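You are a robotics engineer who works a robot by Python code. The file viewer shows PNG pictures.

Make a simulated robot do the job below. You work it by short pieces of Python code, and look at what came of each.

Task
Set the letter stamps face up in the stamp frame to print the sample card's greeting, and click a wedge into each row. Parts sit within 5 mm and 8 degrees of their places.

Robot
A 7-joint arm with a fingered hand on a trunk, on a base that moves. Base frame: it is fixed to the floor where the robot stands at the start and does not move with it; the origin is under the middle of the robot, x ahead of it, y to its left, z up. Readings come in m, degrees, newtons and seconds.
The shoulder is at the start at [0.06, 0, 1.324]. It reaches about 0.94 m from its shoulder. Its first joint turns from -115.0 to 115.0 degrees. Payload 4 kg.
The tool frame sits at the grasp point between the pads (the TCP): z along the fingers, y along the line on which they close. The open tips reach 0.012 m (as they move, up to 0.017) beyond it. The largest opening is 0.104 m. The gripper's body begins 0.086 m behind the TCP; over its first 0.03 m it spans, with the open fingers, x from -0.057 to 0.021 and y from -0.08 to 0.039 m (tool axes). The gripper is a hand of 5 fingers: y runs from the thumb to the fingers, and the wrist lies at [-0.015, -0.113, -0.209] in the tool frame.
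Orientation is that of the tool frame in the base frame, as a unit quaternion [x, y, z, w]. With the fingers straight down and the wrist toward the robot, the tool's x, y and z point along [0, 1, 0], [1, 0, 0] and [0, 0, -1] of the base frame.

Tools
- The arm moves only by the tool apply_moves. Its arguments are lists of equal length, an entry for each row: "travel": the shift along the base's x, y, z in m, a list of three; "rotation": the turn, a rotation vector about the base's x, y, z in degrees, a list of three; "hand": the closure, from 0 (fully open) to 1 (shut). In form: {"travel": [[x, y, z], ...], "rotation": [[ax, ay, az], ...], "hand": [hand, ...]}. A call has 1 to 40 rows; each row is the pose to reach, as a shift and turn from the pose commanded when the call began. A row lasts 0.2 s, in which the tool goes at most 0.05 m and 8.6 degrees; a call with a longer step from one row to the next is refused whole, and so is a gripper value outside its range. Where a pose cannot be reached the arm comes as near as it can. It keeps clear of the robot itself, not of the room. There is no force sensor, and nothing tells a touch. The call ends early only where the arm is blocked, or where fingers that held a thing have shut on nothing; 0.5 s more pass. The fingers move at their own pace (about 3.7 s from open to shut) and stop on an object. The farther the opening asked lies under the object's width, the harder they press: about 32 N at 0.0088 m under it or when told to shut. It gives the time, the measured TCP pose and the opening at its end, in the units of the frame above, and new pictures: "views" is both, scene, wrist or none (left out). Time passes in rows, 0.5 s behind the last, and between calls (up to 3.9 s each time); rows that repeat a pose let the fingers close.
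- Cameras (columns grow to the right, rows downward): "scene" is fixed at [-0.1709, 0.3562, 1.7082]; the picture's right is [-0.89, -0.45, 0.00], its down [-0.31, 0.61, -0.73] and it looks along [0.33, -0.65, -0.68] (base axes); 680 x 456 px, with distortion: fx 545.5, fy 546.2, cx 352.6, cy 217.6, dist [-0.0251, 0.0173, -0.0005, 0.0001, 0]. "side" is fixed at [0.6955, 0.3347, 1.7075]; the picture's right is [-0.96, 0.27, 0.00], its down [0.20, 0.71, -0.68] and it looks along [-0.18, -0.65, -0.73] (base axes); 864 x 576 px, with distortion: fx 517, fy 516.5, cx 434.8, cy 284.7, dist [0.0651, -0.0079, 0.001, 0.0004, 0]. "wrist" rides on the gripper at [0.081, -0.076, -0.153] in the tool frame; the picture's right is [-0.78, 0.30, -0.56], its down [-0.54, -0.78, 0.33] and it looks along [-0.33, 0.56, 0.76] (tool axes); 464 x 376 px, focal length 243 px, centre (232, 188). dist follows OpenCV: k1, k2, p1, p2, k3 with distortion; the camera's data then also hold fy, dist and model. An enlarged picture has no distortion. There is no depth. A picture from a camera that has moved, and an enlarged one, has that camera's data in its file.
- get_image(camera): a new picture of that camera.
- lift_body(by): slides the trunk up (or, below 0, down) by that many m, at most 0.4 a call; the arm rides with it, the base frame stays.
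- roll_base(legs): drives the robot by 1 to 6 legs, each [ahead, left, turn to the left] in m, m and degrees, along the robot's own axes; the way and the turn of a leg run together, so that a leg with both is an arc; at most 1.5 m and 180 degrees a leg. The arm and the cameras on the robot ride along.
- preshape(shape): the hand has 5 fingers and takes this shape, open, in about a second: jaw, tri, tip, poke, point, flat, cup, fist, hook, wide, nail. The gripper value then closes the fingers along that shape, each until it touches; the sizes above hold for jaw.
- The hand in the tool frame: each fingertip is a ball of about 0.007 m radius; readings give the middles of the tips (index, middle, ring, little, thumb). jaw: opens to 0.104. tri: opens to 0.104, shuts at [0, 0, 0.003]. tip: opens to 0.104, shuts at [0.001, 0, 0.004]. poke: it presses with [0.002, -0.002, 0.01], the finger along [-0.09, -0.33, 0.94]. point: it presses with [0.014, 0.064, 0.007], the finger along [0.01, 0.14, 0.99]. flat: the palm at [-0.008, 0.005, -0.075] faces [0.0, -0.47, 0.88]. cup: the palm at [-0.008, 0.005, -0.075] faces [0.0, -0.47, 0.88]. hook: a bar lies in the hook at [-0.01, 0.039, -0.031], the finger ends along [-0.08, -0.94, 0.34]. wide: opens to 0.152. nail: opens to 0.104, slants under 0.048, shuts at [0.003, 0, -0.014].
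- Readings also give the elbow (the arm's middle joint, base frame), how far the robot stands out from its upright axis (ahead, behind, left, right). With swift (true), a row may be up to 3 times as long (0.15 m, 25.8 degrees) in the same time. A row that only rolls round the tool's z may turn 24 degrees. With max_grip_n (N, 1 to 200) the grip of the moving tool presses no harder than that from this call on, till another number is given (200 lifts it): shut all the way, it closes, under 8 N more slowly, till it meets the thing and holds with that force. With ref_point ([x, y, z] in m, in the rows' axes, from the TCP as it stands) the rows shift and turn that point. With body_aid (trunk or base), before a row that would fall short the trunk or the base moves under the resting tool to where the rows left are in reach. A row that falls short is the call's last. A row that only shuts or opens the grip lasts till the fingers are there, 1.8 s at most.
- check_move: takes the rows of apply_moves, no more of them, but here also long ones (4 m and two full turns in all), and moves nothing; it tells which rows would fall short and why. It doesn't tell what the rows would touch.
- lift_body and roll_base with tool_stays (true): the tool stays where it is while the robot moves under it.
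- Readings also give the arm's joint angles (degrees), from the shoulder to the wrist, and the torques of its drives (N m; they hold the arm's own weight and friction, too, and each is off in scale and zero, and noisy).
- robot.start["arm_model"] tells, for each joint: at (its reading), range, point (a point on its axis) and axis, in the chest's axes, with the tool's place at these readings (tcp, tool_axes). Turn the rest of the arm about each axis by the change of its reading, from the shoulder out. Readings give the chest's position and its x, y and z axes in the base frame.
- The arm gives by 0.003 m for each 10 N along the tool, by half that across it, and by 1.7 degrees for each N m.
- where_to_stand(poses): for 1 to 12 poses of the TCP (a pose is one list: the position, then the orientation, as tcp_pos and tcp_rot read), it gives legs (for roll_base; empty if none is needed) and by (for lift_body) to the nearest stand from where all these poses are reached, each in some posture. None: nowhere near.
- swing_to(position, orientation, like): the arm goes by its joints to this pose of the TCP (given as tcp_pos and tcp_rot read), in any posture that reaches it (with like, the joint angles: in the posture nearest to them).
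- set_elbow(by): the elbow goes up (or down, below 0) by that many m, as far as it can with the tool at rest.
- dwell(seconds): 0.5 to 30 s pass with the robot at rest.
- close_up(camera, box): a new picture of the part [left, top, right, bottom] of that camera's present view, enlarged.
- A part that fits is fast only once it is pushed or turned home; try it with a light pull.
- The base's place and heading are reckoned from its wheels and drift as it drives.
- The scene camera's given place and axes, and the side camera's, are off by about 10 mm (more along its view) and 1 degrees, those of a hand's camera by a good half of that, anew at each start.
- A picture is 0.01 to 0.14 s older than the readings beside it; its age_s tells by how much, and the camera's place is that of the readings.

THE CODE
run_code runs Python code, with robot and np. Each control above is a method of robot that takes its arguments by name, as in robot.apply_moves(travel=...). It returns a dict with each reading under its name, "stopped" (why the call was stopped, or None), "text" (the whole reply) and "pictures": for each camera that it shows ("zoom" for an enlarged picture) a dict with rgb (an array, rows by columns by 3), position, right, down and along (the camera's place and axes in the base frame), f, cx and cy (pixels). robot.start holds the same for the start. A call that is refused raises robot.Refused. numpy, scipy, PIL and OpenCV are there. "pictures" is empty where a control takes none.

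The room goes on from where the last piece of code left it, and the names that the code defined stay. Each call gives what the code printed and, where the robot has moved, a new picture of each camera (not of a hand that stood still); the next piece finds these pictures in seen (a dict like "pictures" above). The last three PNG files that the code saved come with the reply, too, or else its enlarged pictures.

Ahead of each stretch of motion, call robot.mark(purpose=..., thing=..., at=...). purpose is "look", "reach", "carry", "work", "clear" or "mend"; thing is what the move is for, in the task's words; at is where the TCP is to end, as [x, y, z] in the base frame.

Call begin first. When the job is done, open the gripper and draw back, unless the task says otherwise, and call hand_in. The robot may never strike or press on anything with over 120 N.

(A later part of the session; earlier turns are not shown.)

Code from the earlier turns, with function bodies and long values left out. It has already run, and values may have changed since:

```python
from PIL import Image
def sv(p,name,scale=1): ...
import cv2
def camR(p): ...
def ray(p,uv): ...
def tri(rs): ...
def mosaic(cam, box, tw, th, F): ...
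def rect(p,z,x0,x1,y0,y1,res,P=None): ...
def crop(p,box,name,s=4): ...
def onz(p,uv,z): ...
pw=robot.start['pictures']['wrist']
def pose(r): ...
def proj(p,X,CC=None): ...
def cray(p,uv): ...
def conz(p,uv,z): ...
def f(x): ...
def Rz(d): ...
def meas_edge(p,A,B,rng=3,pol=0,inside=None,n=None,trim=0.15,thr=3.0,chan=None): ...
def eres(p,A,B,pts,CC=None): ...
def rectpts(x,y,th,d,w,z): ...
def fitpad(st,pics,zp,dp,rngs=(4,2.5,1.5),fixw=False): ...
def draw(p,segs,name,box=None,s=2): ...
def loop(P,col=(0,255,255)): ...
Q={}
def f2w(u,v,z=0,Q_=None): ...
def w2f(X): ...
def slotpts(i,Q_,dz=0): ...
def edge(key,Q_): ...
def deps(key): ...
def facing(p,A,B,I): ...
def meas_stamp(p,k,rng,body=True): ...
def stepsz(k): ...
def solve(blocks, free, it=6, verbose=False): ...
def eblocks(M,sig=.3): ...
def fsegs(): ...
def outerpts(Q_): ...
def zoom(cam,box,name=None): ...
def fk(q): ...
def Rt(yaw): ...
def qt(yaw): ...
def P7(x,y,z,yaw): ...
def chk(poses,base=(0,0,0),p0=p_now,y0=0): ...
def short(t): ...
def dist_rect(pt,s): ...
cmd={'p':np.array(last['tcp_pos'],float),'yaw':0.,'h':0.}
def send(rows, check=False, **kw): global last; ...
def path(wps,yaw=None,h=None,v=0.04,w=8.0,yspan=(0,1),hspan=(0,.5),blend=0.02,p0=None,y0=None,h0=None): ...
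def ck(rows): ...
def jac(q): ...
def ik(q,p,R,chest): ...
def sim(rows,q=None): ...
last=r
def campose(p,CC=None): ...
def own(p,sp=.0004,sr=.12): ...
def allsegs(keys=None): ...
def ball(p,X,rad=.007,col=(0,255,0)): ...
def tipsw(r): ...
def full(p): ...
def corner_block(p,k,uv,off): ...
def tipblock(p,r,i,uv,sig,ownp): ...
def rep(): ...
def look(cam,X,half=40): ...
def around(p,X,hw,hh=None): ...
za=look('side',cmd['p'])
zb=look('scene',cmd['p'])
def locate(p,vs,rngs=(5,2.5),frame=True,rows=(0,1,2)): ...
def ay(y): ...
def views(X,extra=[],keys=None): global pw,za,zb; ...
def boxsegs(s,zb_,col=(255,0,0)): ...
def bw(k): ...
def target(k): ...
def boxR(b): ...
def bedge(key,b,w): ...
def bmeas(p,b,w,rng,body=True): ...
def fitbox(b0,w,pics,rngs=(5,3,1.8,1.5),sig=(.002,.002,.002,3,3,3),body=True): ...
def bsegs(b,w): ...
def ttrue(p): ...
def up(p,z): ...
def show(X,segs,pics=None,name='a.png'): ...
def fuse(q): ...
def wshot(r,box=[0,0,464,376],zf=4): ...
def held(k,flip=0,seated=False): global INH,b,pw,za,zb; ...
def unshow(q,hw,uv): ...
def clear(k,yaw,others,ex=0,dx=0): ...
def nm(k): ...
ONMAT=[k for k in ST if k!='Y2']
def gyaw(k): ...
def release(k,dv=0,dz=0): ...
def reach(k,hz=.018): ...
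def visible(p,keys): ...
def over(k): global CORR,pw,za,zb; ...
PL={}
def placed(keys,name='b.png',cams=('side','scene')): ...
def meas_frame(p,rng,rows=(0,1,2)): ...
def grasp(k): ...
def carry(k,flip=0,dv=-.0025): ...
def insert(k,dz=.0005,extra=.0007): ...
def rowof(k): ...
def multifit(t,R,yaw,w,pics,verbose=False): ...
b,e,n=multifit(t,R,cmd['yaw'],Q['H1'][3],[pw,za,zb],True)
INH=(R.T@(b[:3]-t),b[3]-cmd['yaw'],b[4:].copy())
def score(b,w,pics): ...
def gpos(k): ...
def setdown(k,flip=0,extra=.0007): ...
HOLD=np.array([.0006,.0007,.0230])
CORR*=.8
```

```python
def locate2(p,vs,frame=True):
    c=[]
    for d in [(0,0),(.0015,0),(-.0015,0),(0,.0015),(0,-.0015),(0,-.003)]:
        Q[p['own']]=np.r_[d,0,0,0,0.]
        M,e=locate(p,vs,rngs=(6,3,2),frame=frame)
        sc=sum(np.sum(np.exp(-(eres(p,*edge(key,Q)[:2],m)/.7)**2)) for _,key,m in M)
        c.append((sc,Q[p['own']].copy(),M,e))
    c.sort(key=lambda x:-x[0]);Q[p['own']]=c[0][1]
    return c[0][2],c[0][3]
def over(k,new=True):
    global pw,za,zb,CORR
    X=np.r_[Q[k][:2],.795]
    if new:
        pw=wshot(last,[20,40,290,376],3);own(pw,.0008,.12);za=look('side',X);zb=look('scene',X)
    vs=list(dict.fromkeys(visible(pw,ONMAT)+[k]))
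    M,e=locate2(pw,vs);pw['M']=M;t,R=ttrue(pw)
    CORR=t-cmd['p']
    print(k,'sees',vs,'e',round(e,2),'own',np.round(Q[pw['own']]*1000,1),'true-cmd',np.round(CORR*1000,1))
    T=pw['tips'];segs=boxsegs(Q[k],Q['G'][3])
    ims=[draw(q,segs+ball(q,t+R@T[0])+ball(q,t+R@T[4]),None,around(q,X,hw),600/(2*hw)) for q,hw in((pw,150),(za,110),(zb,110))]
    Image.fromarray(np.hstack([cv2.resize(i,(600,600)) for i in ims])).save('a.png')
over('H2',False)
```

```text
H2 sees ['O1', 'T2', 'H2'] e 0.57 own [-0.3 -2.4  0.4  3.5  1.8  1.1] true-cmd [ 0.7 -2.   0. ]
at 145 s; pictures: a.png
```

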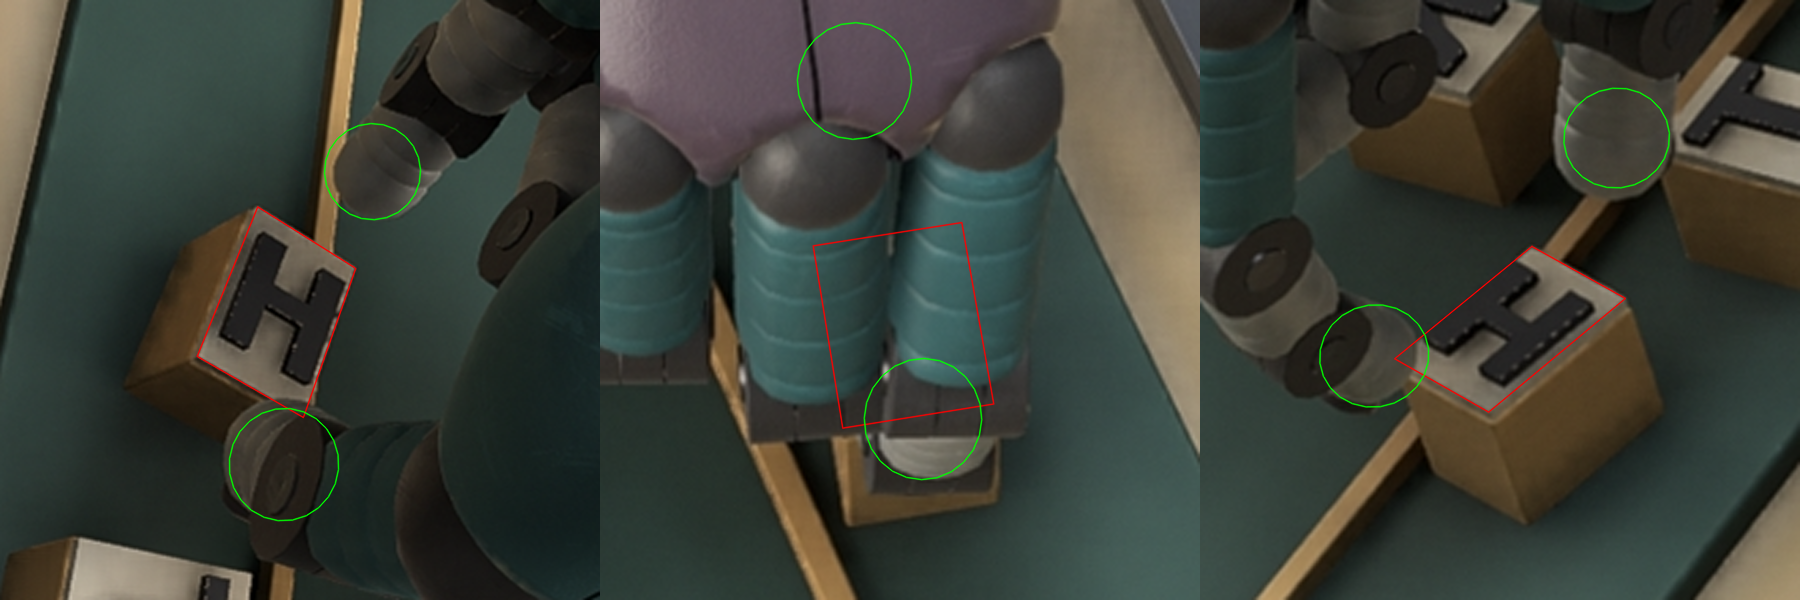

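```python
def grasp(k,bias=0):
    y=gyaw(k);g=gpos(k)-CORR+ay(y)*bias
    robot.mark(purpose='reach',thing=nm(k),at=[float(x) for x in g])
    H=cmd['p'][2]-g[2]
    r=send([(g+[0,0,H*f],y,cmd['h']) for f in (.82,.55,.22,0)]+[(g,y,1)],max_grip_n=10)
    T=np.array(r['fingertips']); assert .032<T[0,1]-T[4,1]<.040,T
    if k in ONMAT: ONMAT.remove(k)
def held(k,flip=0,seated=False):
    global za,zb,pw,b,INH
    pw=wshot(last,[130,140,290,350],3);own(pw,.0008,.12)
    t,R=pw['tcp']; X=t+R@HOLD
    za=look('side',X);zb=look('scene',X)
    M,e=locate2(pw,[]);pw['M']=M
    t,R=ttrue(pw);u,v=target(k)
    if seated: b,e2,n=fitbox([*(t+R@INH[0]),cmd['yaw']+INH[1],*INH[2]],Q[k][3],[pw,za,zb],rngs=(3,2,1.5),body=False,sig=(.001,.001,.001,2,2,2))
    else:
        b,e2,n=multifit(t,R,cmd['yaw']-flip,Q[k][3],[pw,za,zb]); INH=(R.T@(b[:3]-t),b[3]-cmd['yaw'],b[4:].copy())
    l=w2f(b[:3]);tl=Rz(-Q['FP'][2])@np.r_[b[4:],0]
    print(k,'own',np.round(Q[pw['own']]*1000,1),round(e,2),'fit',round(e2,2),n,'| bottom-target mm',np.round((l-[u,v,0])*1000,2),'yaw',round(b[3]-Q['FP'][2],2),'tilt u,v',np.round(tl[:2],2),'| in hand',np.round(R.T@(b[:3]-t)*1000,1),'true-cmd',np.round((t-cmd['p'])*1000,1))
    show(X+[0,0,.008],bsegs(b,Q[k][3])+fsegs())
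    if seated: assert n>45,'poor fit'
CORR*=.9
grasp('H2');carry('H2',dv=-.003);held('H2')
```

```text
t 147.3 tcp [ 0.5924 -0.1796  0.7883] err mm [ 0.7  0.3 -0.6] rot err [-0.22  0.13 -0.15] open 0.0256 tips [-0.0001  0.0179  0.002 ] [-0.0001 -0.0184  0.0018] q [-4.5, 86.3, 1.4, 87.9, -87.6, -35.0, 9.5] 
t 151.0 tcp [ 0.4759 -0.33    0.8011] err mm [ 1.  -0.5  0.8] rot err [-0.09  0.08 -0.14] open 0.0253 tips [-0.0001  0.0179  0.002 ] [-0.0001 -0.0184  0.0018] q [12.8, 93.9, 1.3, 120.1, -12.2, -69.6, -13.4] 
H2 own [-0.3 -0.4  0.6 -0.4  0.1 -1. ] 0.44 fit 0.3 128 | bottom-target mm [ 0.65 -4.04  5.34] yaw 0.6 tilt u,v [0.49 0.57] | in hand [ 0.5  1.4 21.9] true-cmd [ 0.  -0.9  1.2]
at 151 s; pictures: scene, wrist, side, a.png
```

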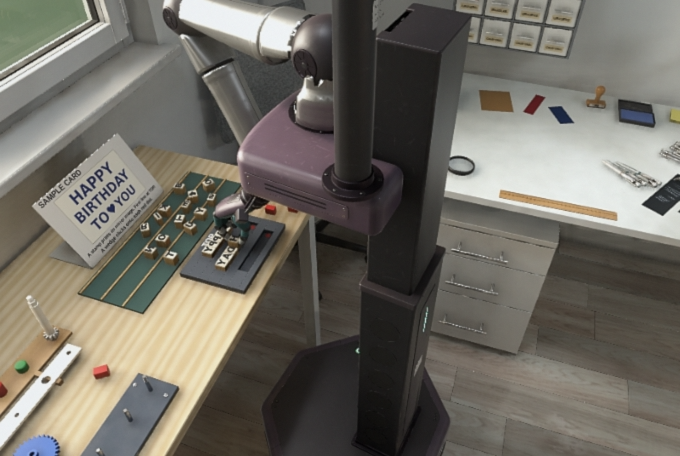

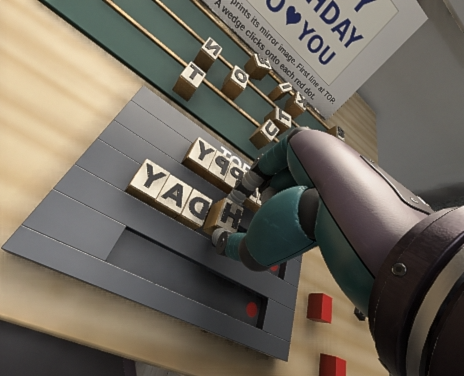

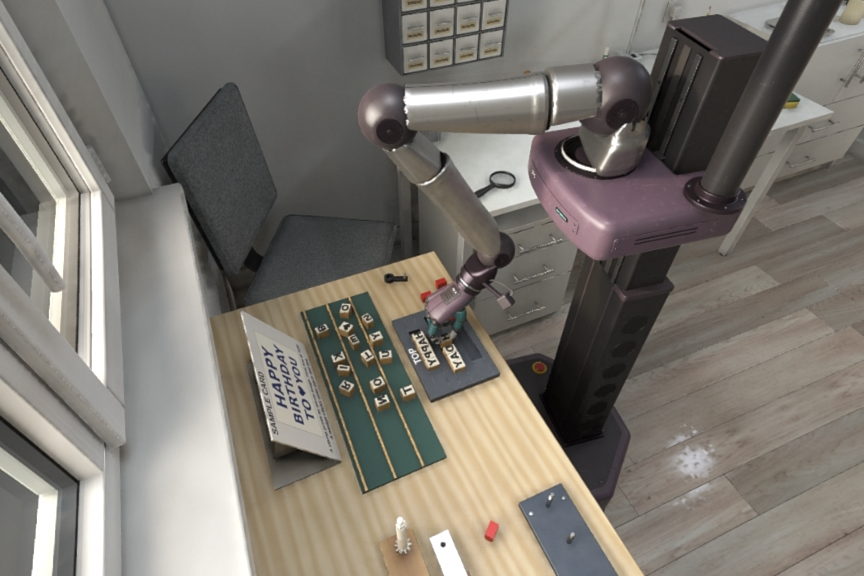

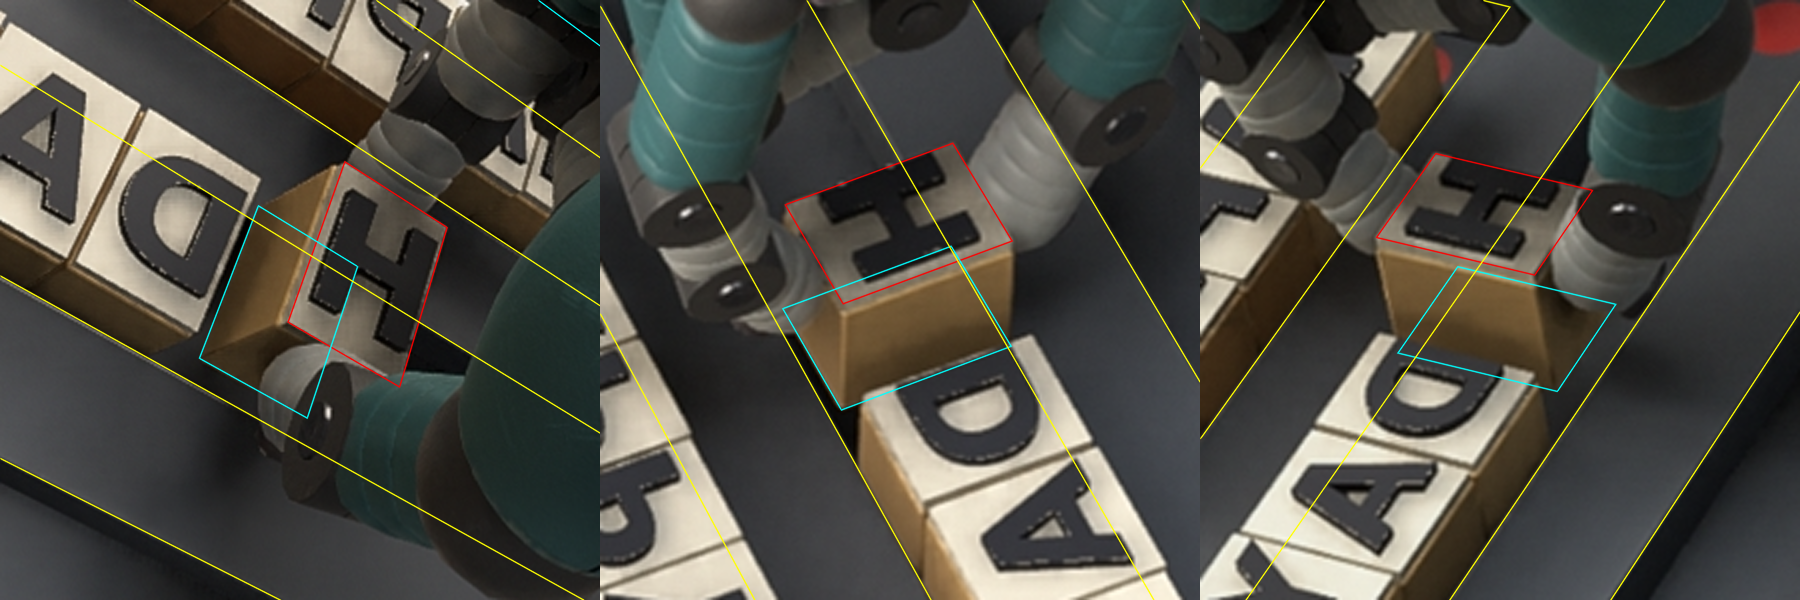

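```python
HOLD=np.array([.0006,.001,.0226])
setdown('H2',extra=.001);reach('T2');over('T2');placed(['P2','P1']+rowof('D'))
```

```text
t 152.6 tcp [ 0.4735 -0.3251  0.7873] err mm [ 0.1 -0.5  1. ] rot err [ 0.09 -0.08  0.14] open 0.0252 tips [-0.0001  0.0179  0.002 ] [-0.0001 -0.0184  0.0018] q [12.3, 96.4, 2.0, 117.9, -11.0, -69.8, -13.6] 
H2 own [-0.2 -1.  -0.1 -2.  -0.7 -1.7] 0.36 fit 0.14 83 | bottom-target mm [-0.2   1.07 -8.66] yaw -0.1 tilt u,v [0.59 0.98] | in hand [ 0.7  1.1 21.7] true-cmd [ 0.3 -0.9  0.9]
t 153.3 tcp [ 0.4734 -0.3252  0.787 ] err mm [-0.  -0.6  0.7] rot err [ 0.09 -0.08  0.14] open 0.03 tips [-0.0001  0.0212  0.0032] [ 0.     -0.0209  0.001 ] q [12.3, 96.4, 2.0, 117.8, -11.0, -69.8, -13.6] 
t 155.6 tcp [ 0.586  -0.2282  0.8058] err mm [-0.5  0.8 -1.1] rot err [-0.17  0.15 -0.02] open 0.0318 tips [0.0002 0.0231 0.0038] [-0.0001 -0.0244  0.0035] q [0.5, 86.5, 13.3, 107.8, 7.9, -51.3, -19.1] 
T2 sees ['T2'] e 0.45 own [-0.   0.6 -0.2 -3.6 -1.3 -1.8] true-cmd [ 0.   0.6 -1. ]
  P2 off mm [0.3 0.8 0. ] yaw 0.3 tilt [0.9 0.1] 0.19 37
  P1 off mm [-0.3  1.2  0.2] yaw 0.3 tilt [0.5 0. ] 0.05 21
  Y1 off mm [ 1.2  1.5 -1.2] yaw 0.1 tilt [0.2 0.2] 0.09 45
  A2 off mm [-0.2  0.8  0.2] yaw 0.3 tilt [0.7 0.1] 0.22 58
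  D off mm [0.  0.8 0. ] yaw 0.3 tilt [ 0.4 -0.1] 0.16 56
  H2 off mm [ 0.8 -0.4 -1.1] yaw -0.3 tilt [-0.8  0.1] 0.22 50
at 156 s; pictures: scene, wrist, side, a.png, b.png
```

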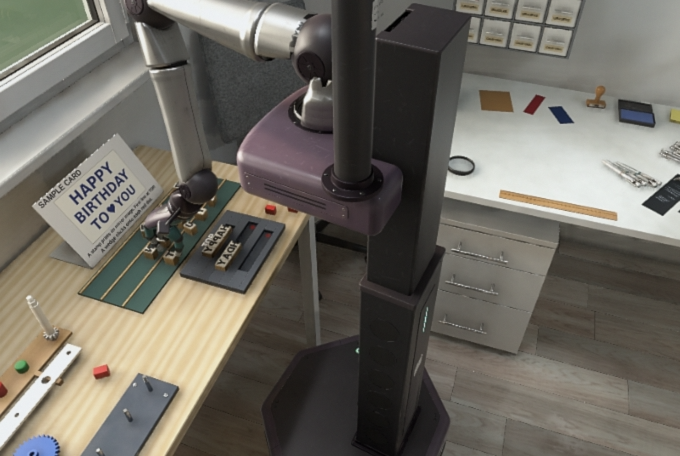

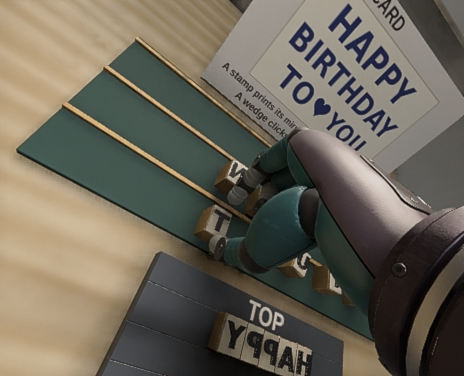

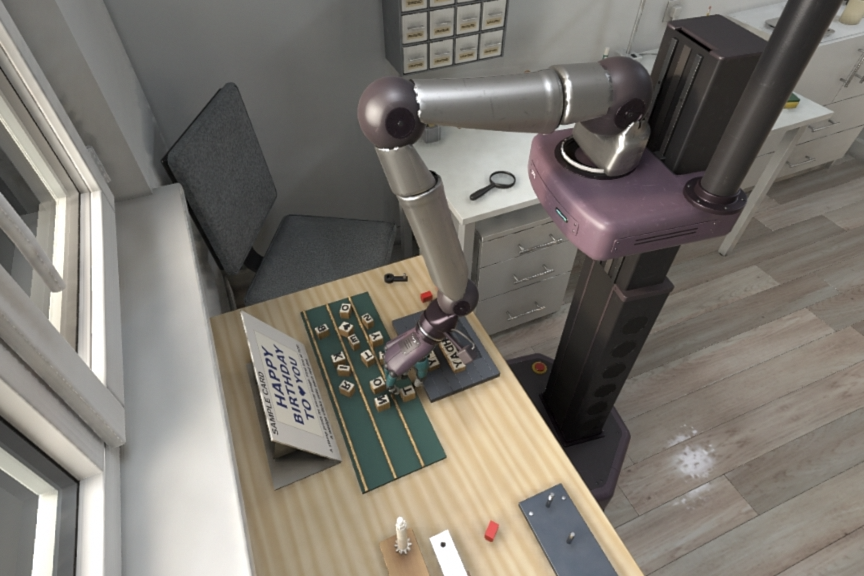

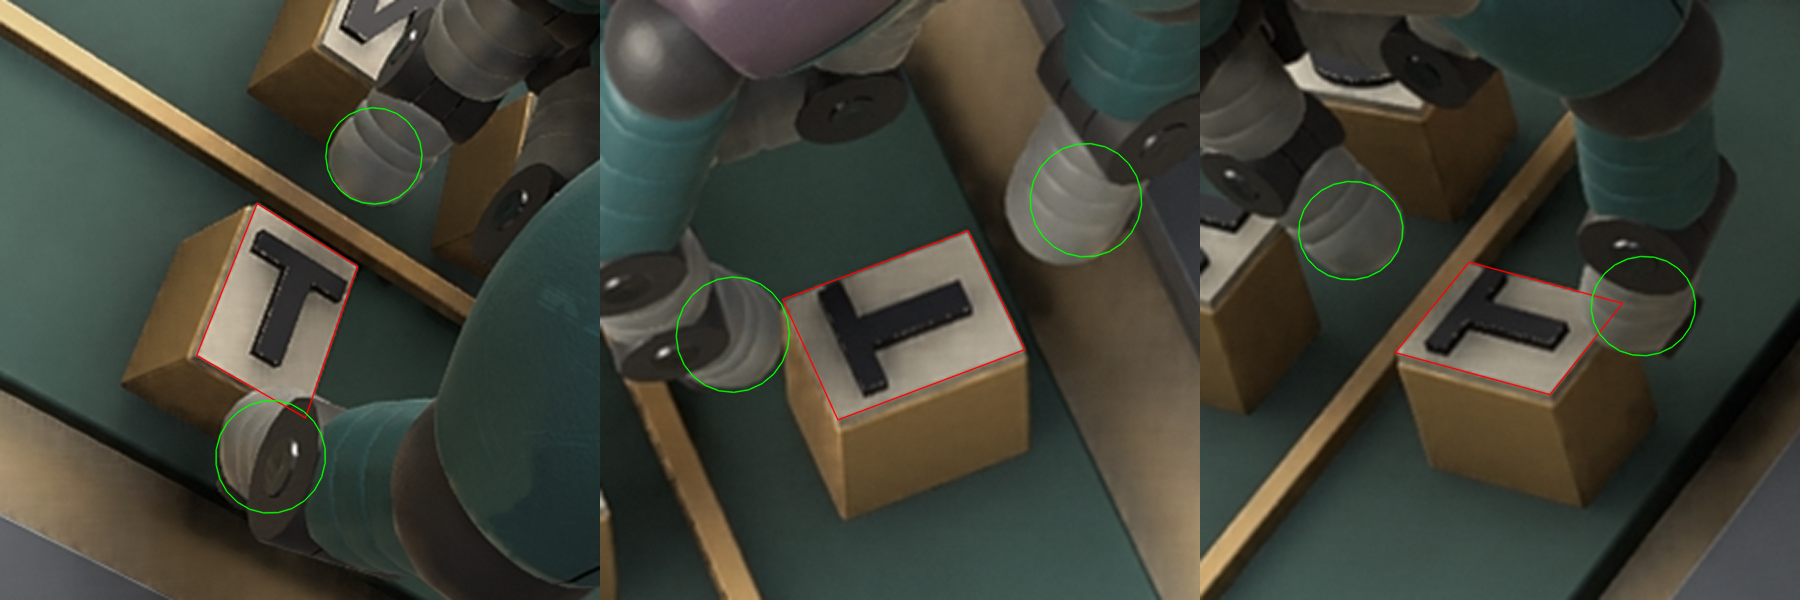

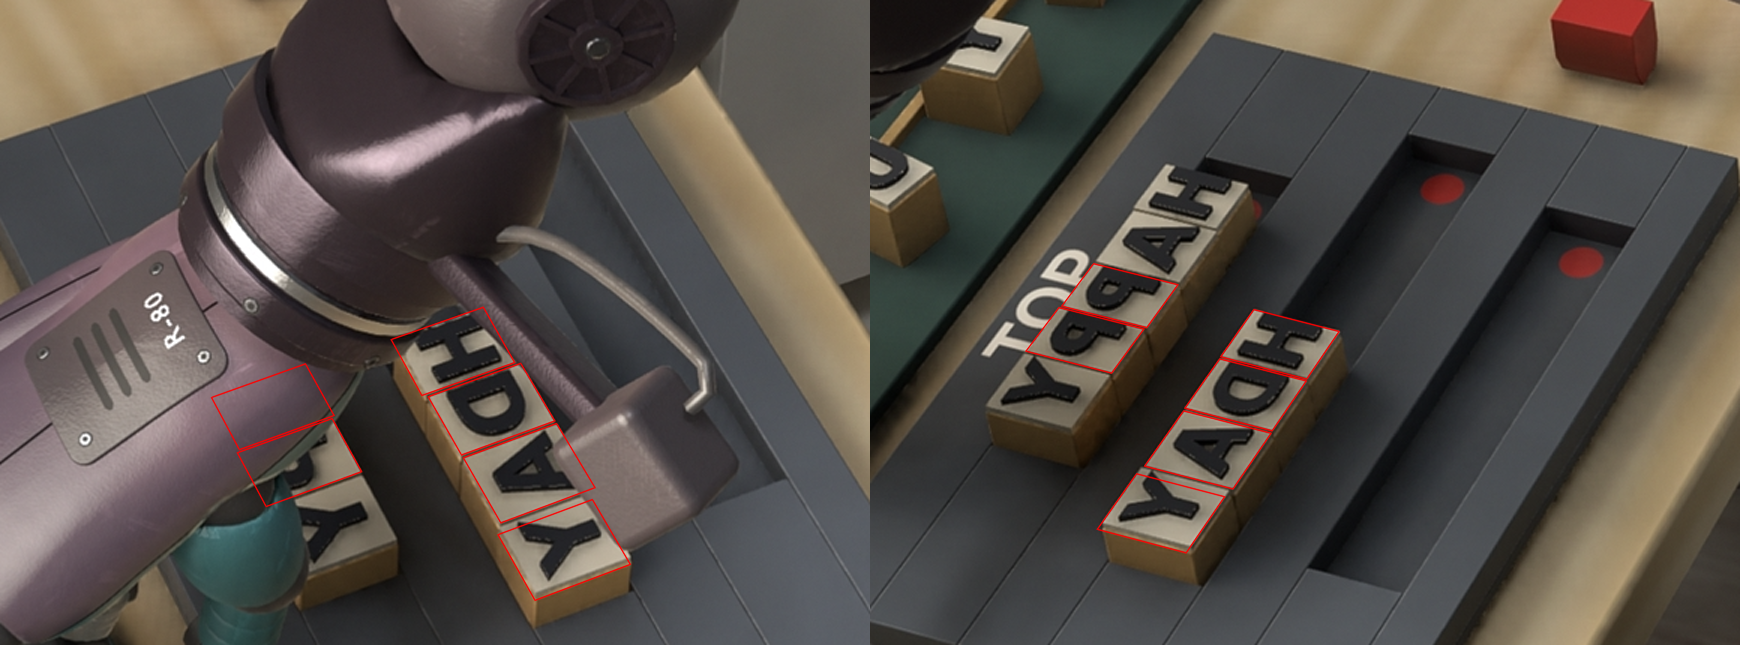

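```python
PL.pop('Y1');CORR*=.8
grasp('T2');carry('T2');held('T2')
```

```text
t 158.3 tcp [ 0.5877 -0.229   0.7903] err mm [1.2 0.5 0.6] rot err [-0.16 -0.01 -0.02] open 0.0204 tips [0.     0.0175 0.0036] [-0.0006 -0.0173  0.0028] q [0.4, 89.0, 12.9, 105.3, 7.1, -51.3, -18.8] 
t 160.9 tcp [ 0.4788 -0.3493  0.7995] err mm [ 1.4 -0.5 -0.4] rot err [-0.16 -0.01 -0.14] open 0.02 tips [0.     0.0175 0.0036] [ 0.0003 -0.0181  0.003 ] q [16.4, 93.1, 0.1, 119.4, -15.5, -67.7, -14.0] 
T2 own [-0.1 -0.1  0.7 -1.4 -0.7 -1.4] 0.42 fit 0.29 133 | bottom-target mm [ 1.79 -2.27  2.23] yaw -0.05 tilt u,v [0.75 0.63] | in hand [ 1.3  1.4 23.5] true-cmd [1.4 0.2 0.1]
at 161 s; pictures: scene, wrist, side, a.png
```

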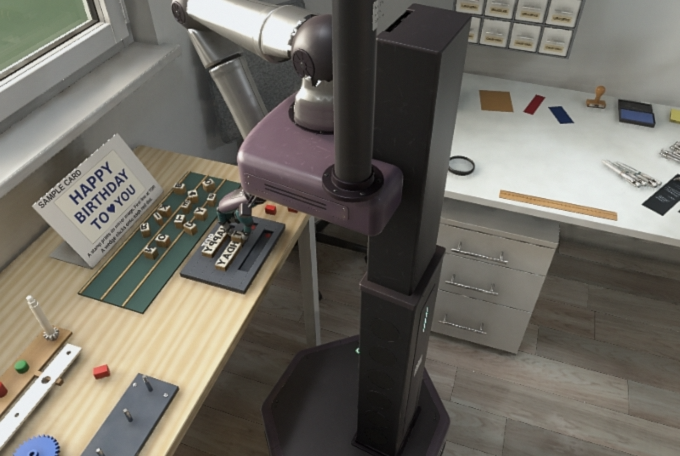

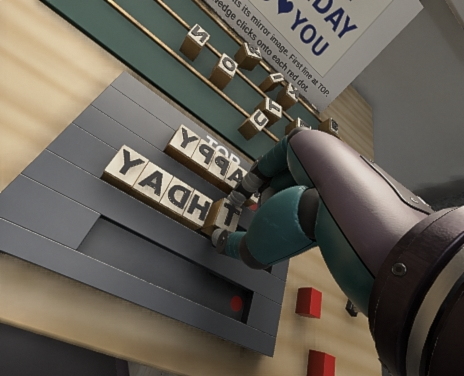

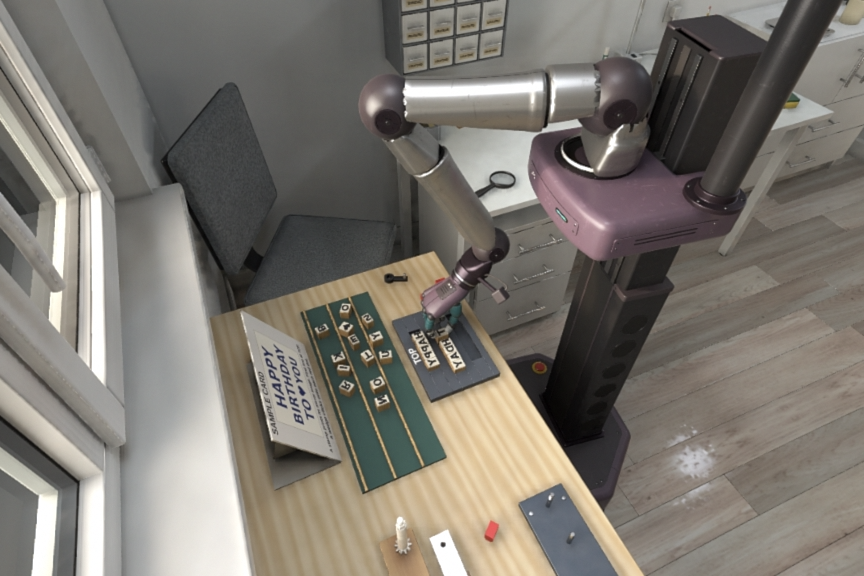

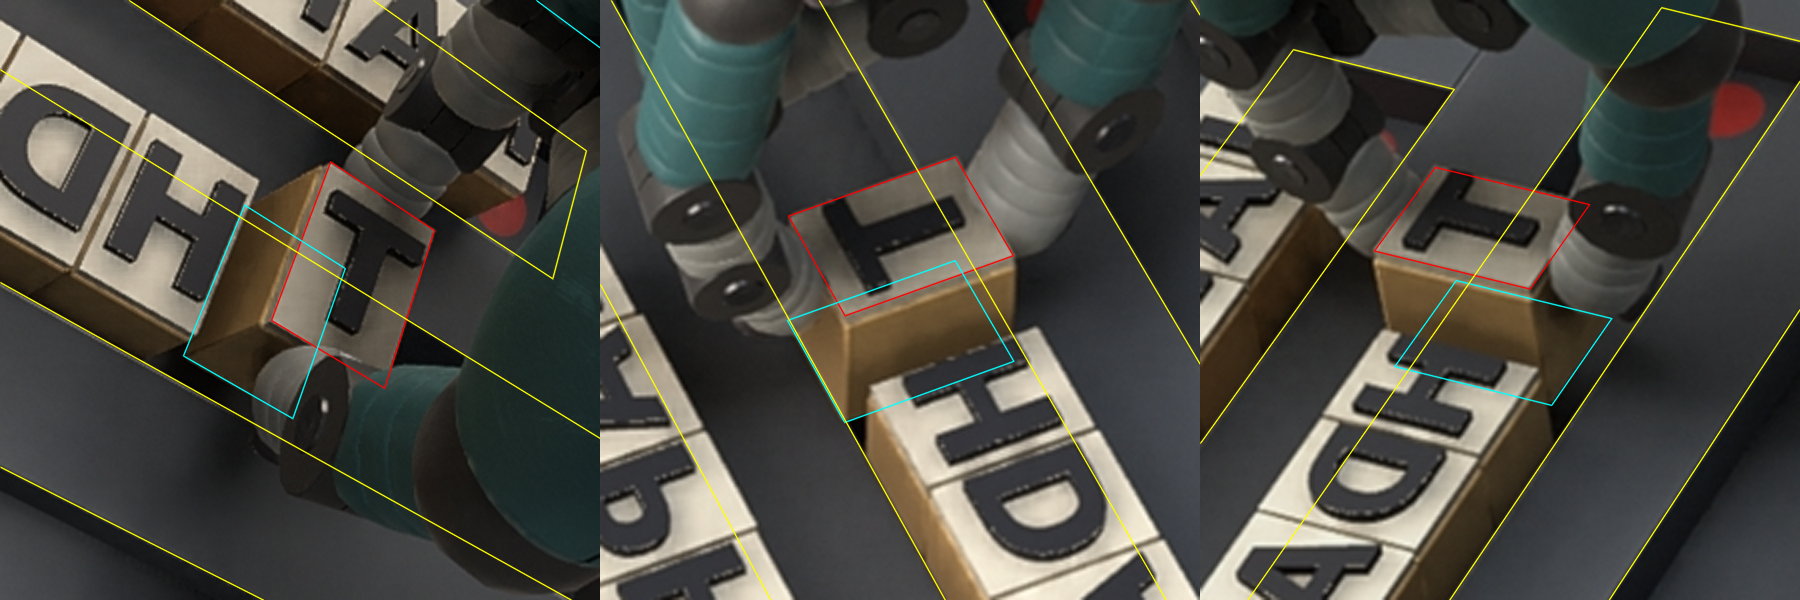

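```python
def insert(k,dz=.0005,extra=.0007):
    u,v=target(k); l=w2f(b[:3]); Rf=Rz(Q['FP'][2]); tl=np.radians((Rf.T@np.r_[b[4:],0])[:2])
    lag=(Rf.T@(ttrue(pw)[0]-cmd['p']))[0]
    du=u-l[0]-tl[1]*.004+(.25*lag if abs(cmd['yaw'])<60 else 0); dv=v-l[1]-max(0,-tl[0]*.02)+extra; dy=Q['FP'][2]-b[3]
    dy=(dy+180)%360-180
    assert abs(du)<.004 and abs(dv)<.008 and abs(dy)<6 and np.abs(tl).max()<.09,(du,dv,dy,tl)
    p0=cmd['p'];y=cmd['yaw']+dy;zf=-l[2]-Q['FD'][8]+dz
    st=[(du,min(dv,0),min(0,-l[2]+.002)),(du,min(dv,0),-l[2]-.0005),(du,dv*.3,-l[2]-.004),(du,dv*.8,zf+.0015),(du,dv,zf)]
    if abs(du)>.0007 or abs(dy)>1.5: st.insert(1,(du,min(dv,0),min(0,-l[2]+.0012)))
    return send([(p0+Rf@np.array(d),y,cmd['h']) for d in st])
setdown('T2',extra=.001);reach('R');over('R');placed(['A1','H1']+rowof('D'))
```

```text
t 162.6 tcp [ 0.4755 -0.3461  0.7902] err mm [ 0.  -0.3  1.2] rot err [-0.16 -0.01 -0.19] open 0.02 tips [0.     0.0175 0.0036] [ 0.0003 -0.0181  0.003 ] q [16.2, 95.0, 0.2, 118.0, -15.1, -68.2, -14.3] 
T2 own [ 0.1 -0.1 -0.1 -1.3  0.2 -0.6] 0.39 fit 0.12 88 | bottom-target mm [-1.02  0.23 -7.27] yaw -0.22 tilt u,v [-0.2   0.45] | in hand [ 1.1  1.3 23.2] true-cmd [ 0.2 -0.5  1.2]
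t 164.2 tcp [ 0.4761 -0.3464  0.7894] err mm [ 0.6 -0.6  1.4] rot err [-0.16 -0.01 -0.19] open 0.0294 tips [0.     0.0227 0.0045] [-0.0002 -0.0225  0.0027] q [16.2, 95.1, 0.3, 117.8, -15.1, -68.0, -14.2] 
t 169.0 tcp [ 0.7083 -0.2732  0.8058] err mm [ 1.5  0.6 -1.1] rot err [-0.15  0.06  0.19] open 0.0292 tips [0.     0.0227 0.0045] [-0.0002 -0.0225  0.0027] q [-7.1, 100.0, -21.6, 38.0, -130.7, -78.7, 22.3] 
R sees ['I', 'K', 'O1', 'T1', 'U', 'R'] e 0.61 own [ 0.4 -2.   0.3  2.5  3.2  0. ] true-cmd [ 1.4 -1.3 -0.1]
  A1 off mm [-0.2  1.2 -0. ] yaw -0.0 tilt [0.2 0.1] 0.05 61
  H1 off mm [ 0.4  0.8 -0. ] yaw -0.3 tilt [-0.7  0. ] 0.18 60
  Y1 off mm [0.5 0.3 0.1] yaw -0.1 tilt [0.3 0. ] 0.19 72
  A2 off mm [-0.2  0.7  0.1] yaw -0.0 tilt [0.5 0. ] 0.2 72
  D off mm [-0.   0.7  0. ] yaw -0.0 tilt [0.2 0. ] 0.12 59
  H2 off mm [0.1 0.6 0. ] yaw 0.1 tilt [-0.4 -0.1] 0.15 58
  T2 off mm [-0.3  0.   0.1] yaw 0.6 tilt [ 0.1 -0.1] 0.12 63
at 169 s; pictures: scene, wrist, side, a.png, b.png
```

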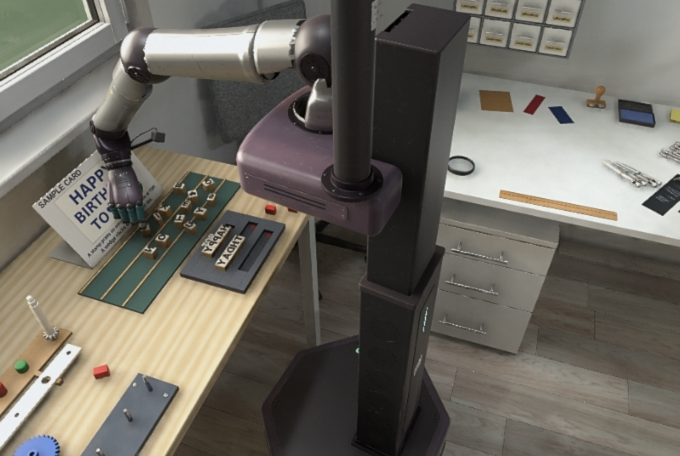

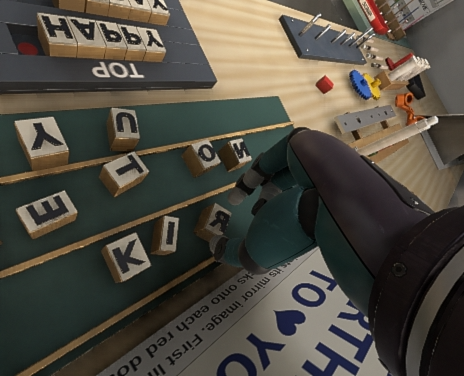

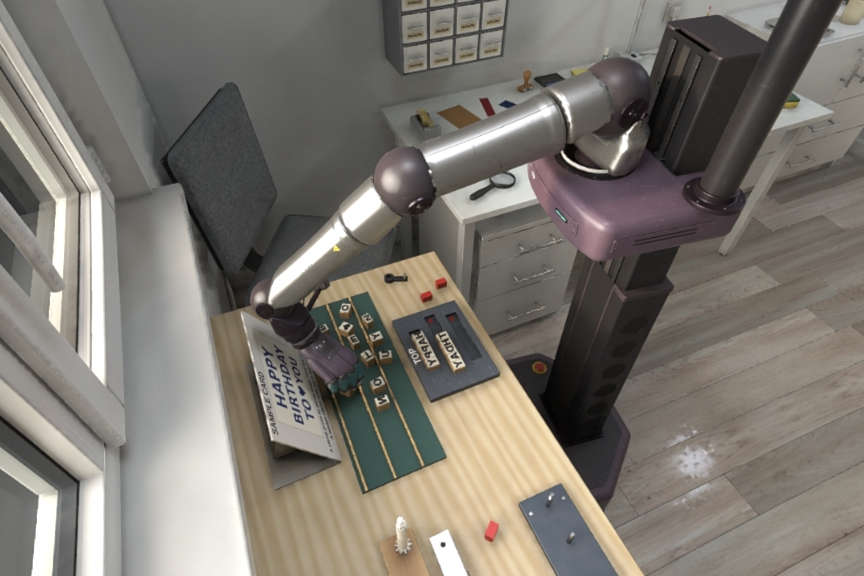

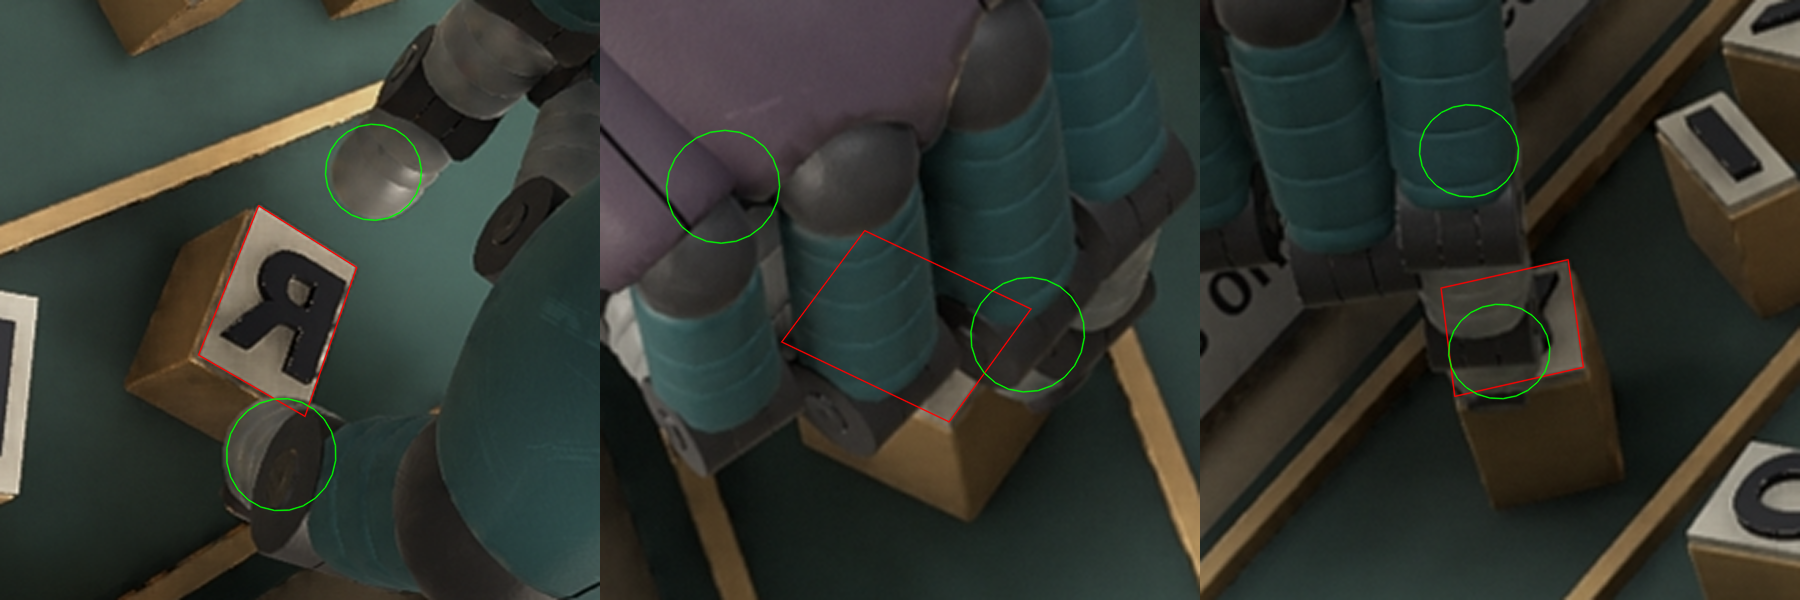

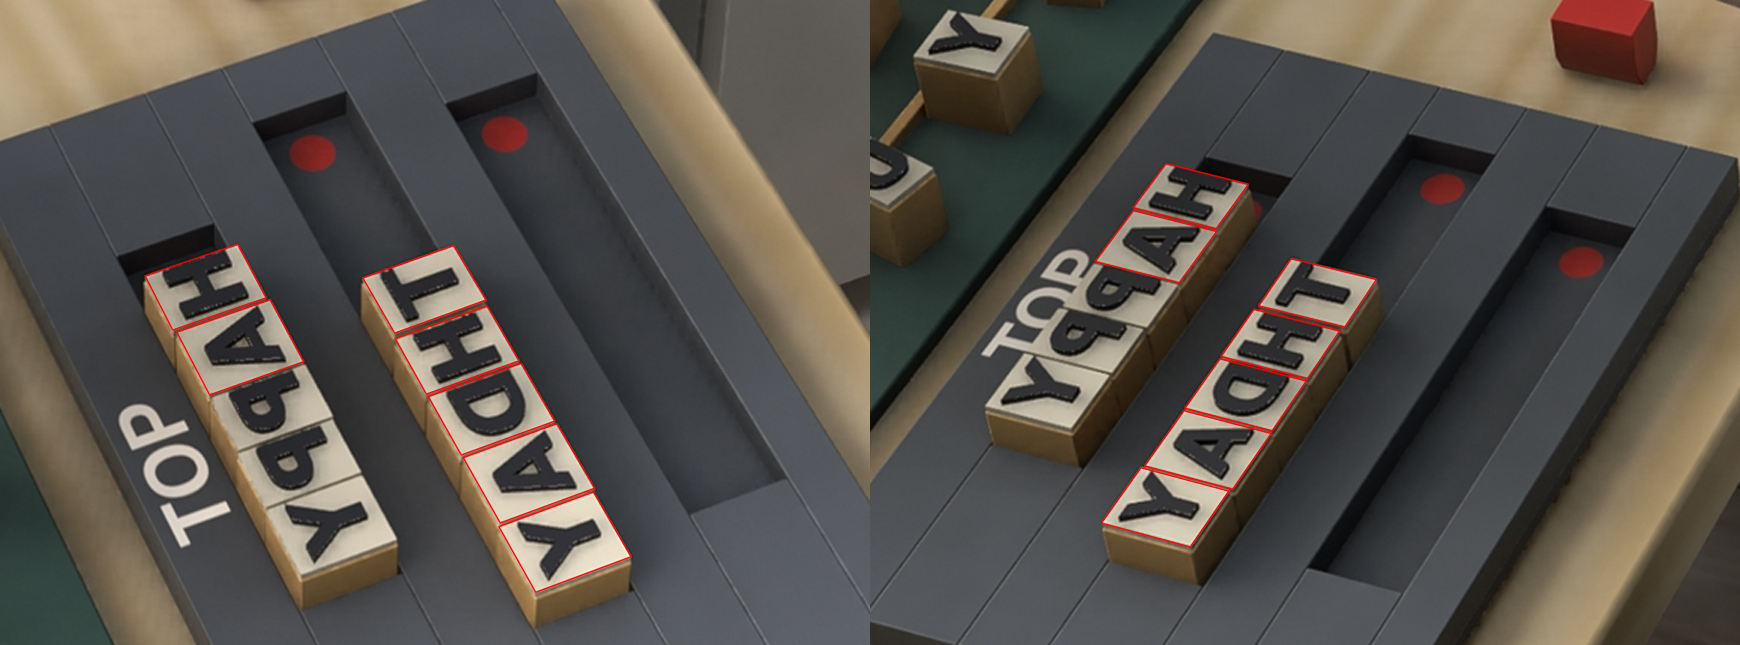

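```python
def insert(k,dz=.0005,extra=.0007,lagk=.7):
    u,v=target(k); l=w2f(b[:3]); Rf=Rz(Q['FP'][2]); tl=np.radians((Rf.T@np.r_[b[4:],0])[:2])
    lag=(Rf.T@(ttrue(pw)[0]-cmd['p']))[0]
    du=u-l[0]-tl[1]*.004+(lagk*lag if abs(cmd['yaw'])<60 else 0); dv=v-l[1]-max(0,-tl[0]*.02)+extra; dy=Q['FP'][2]-b[3]
    dy=(dy+180)%360-180
    assert abs(du)<.004 and abs(dv)<.008 and abs(dy)<6 and np.abs(tl).max()<.09,(du,dv,dy,tl)
    p0=cmd['p'];y=cmd['yaw']+dy;zf=-l[2]-Q['FD'][8]+dz
    st=[(du,min(dv,0),min(0,-l[2]+.002)),(du,min(dv,0),-l[2]-.0005),(du,dv*.3,-l[2]-.004),(du,dv*.8,zf+.0015),(du,dv,zf)]
    if abs(du)>.0007 or abs(dy)>1.5 or abs(lag)>.0008: st.insert(1,(du,min(dv,0),min(0,-l[2]+.0012)))
    return send([(p0+Rf@np.array(d),y,cmd['h']) for d in st])
CORR*=.8
grasp('R');carry('R');held('R')
```

```text
t 171.4 tcp [ 0.7063 -0.271   0.7889] err mm [ 0.7  1.7 -0. ] rot err [0.   0.   0.04] open 0.02 tips [-0.0007  0.0171  0.0041] [-0.0002 -0.0191  0.0035] q [-6.6, 103.2, -21.7, 34.2, -130.4, -78.7, 23.2] 
t 176.5 tcp [ 0.4811 -0.3685  0.8017] err mm [ 0.9 -0.5  1.8] rot err [ 0.15  0.17 -0.14] open 0.0202 tips [-0.0007  0.0171  0.0041] [-0.0002 -0.0191  0.0035] q [19.7, 92.0, -1.8, 118.9, -19.6, -66.2, -13.3] 
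R own [-0.2  0.3  0.4 -1.3  0.9 -1.7] 0.39 fit 0.22 105 | bottom-target mm [-0.73 -2.87  4.81] yaw -0.08 tilt u,v [0.74 0.51] | in hand [ 0.5 -0.  22.3] true-cmd [ 0.4 -0.3  1.5]
at 177 s; pictures: scene, wrist, side, a.png
```

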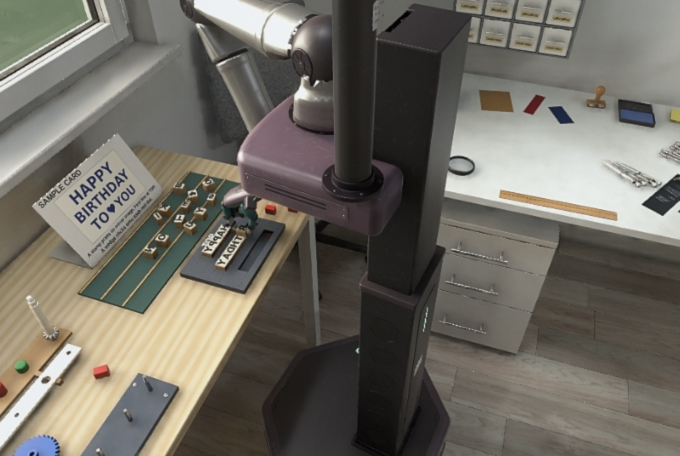

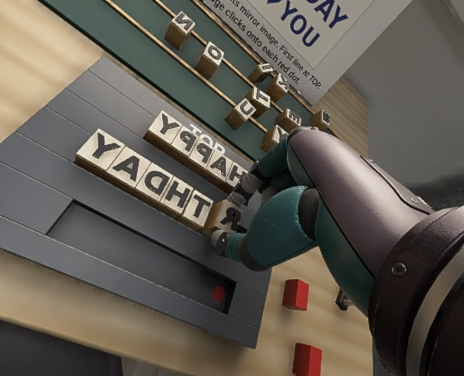

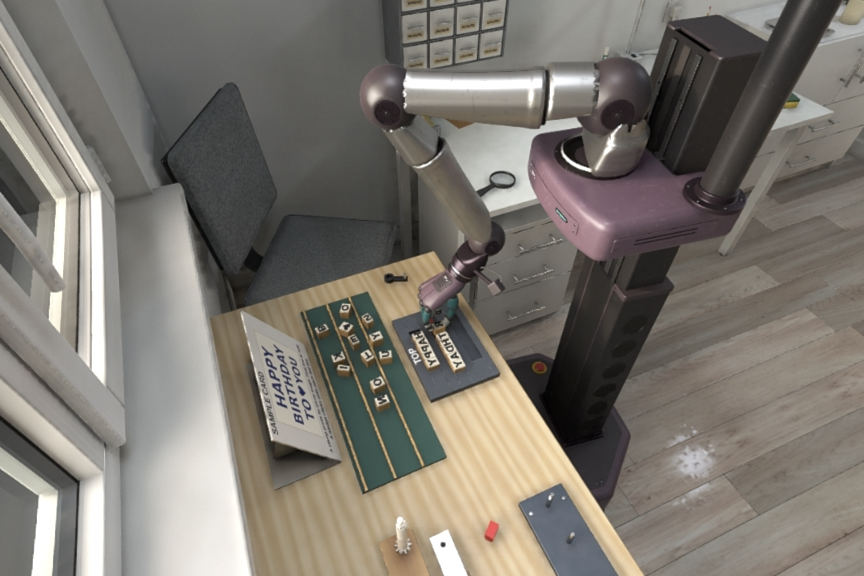

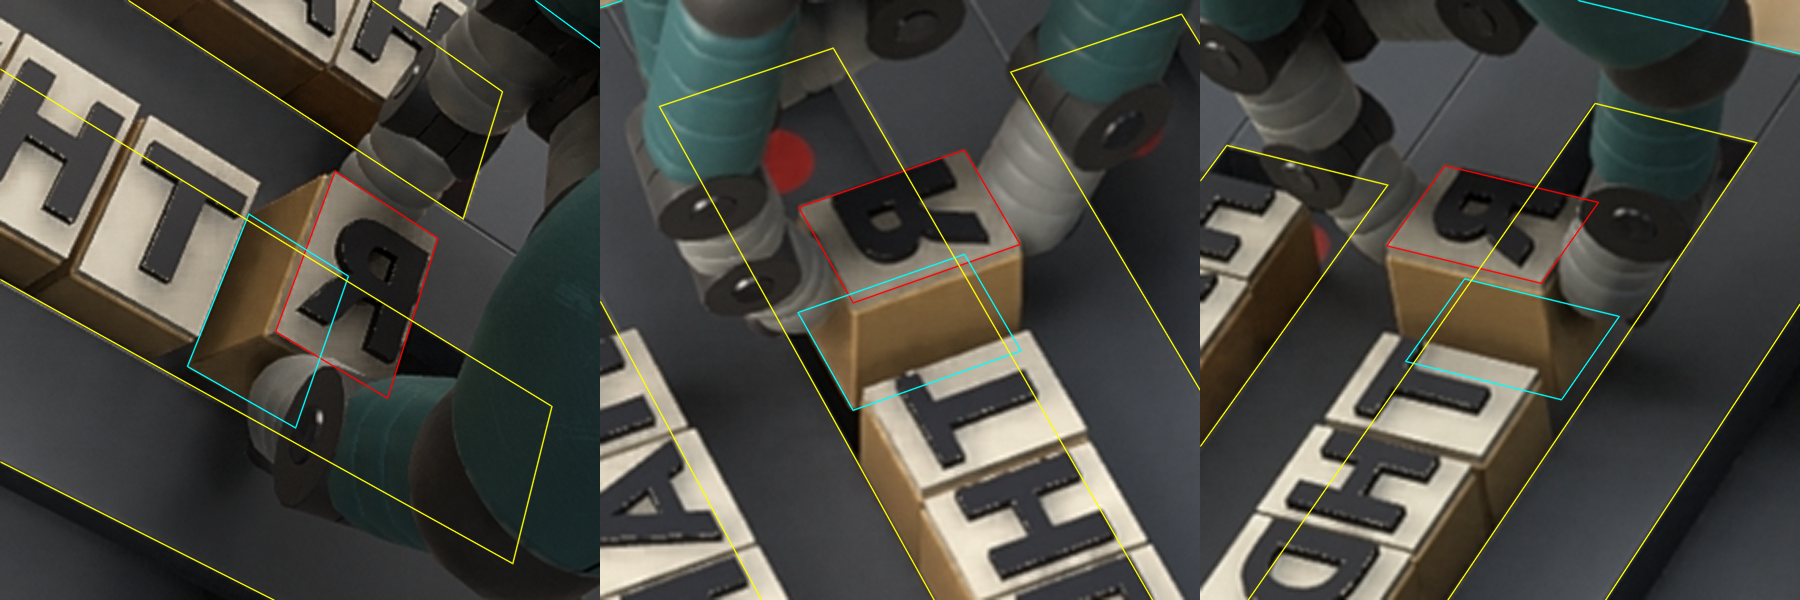

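```python
setdown('R',extra=.0013);reach('I');over('I');placed(['H1']+rowof('D')[3:])
print([clear('I',gyaw('I'),['K','T1'],ex=.002,dx=d) for d in (0,-.001)])
```

```text
t 178.0 tcp [ 0.4817 -0.3649  0.7869] err mm [ 1.2 -1.2  0.5] rot err [ 0.15  0.17 -0.22] open 0.0203 tips [-0.0003  0.0157  0.004 ] [-0.0002 -0.0191  0.0035] q [19.3, 94.3, -1.4, 116.6, -18.9, -66.1, -13.5] 
R own [-0.6 -0.3  0.5 -1.3 -1.  -0.1] 0.48 fit 0.11 77 | bottom-target mm [-0.17  0.68 -8.68] yaw 0.03 tilt u,v [0.92 0.42] | in hand [ 0.9 -0.4 21.8] true-cmd [ 0.6 -1.3  0.9]
t 179.2 tcp [ 0.4817 -0.3646  0.7868] err mm [ 1.2 -0.9  0.4] rot err [ 0.15  0.17 -0.22] open 0.0315 tips [0.0003 0.0215 0.0041] [ 0.0005 -0.024   0.0033] q [19.3, 94.3, -1.3, 116.6, -18.9, -66.1, -13.5] 
t 181.9 tcp [ 0.7042 -0.3179  0.8083] err mm [-0.1  1.6  1.4] rot err [-0.03 -0.16  0.14] open 0.0333 tips [0.     0.0228 0.0044] [ 0.     -0.0237  0.0017] q [3.0, 83.9, 10.7, 91.4, 36.0, -38.0, -19.0] 
I sees ['N', 'O1', 'Y3', 'I'] e 0.37 own [-0.1  0.3 -0.5 -6.  -3.2  0.8] true-cmd [-0.4  1.3  0.6]
  H1 off mm [ 0.4  0.8 -0. ] yaw -0.1 tilt [-0.6 -0.1] 0.17 59
  H2 off mm [0.1 0.5 0. ] yaw 0.1 tilt [-0.4 -0.1] 0.12 57
  T2 off mm [-0.3  0.3  0. ] yaw 0.4 tilt [ 0.4 -0. ] 0.09 62
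  R off mm [-0.4  0.2 -0. ] yaw 0.5 tilt [0.1 0.1] 0.12 53
[[(2.8, 'K'), (18.2, 'T1')], [(3.8, 'K'), (18.9, 'T1')]]
at 182 s; pictures: scene, wrist, side, a.png, b.png
```

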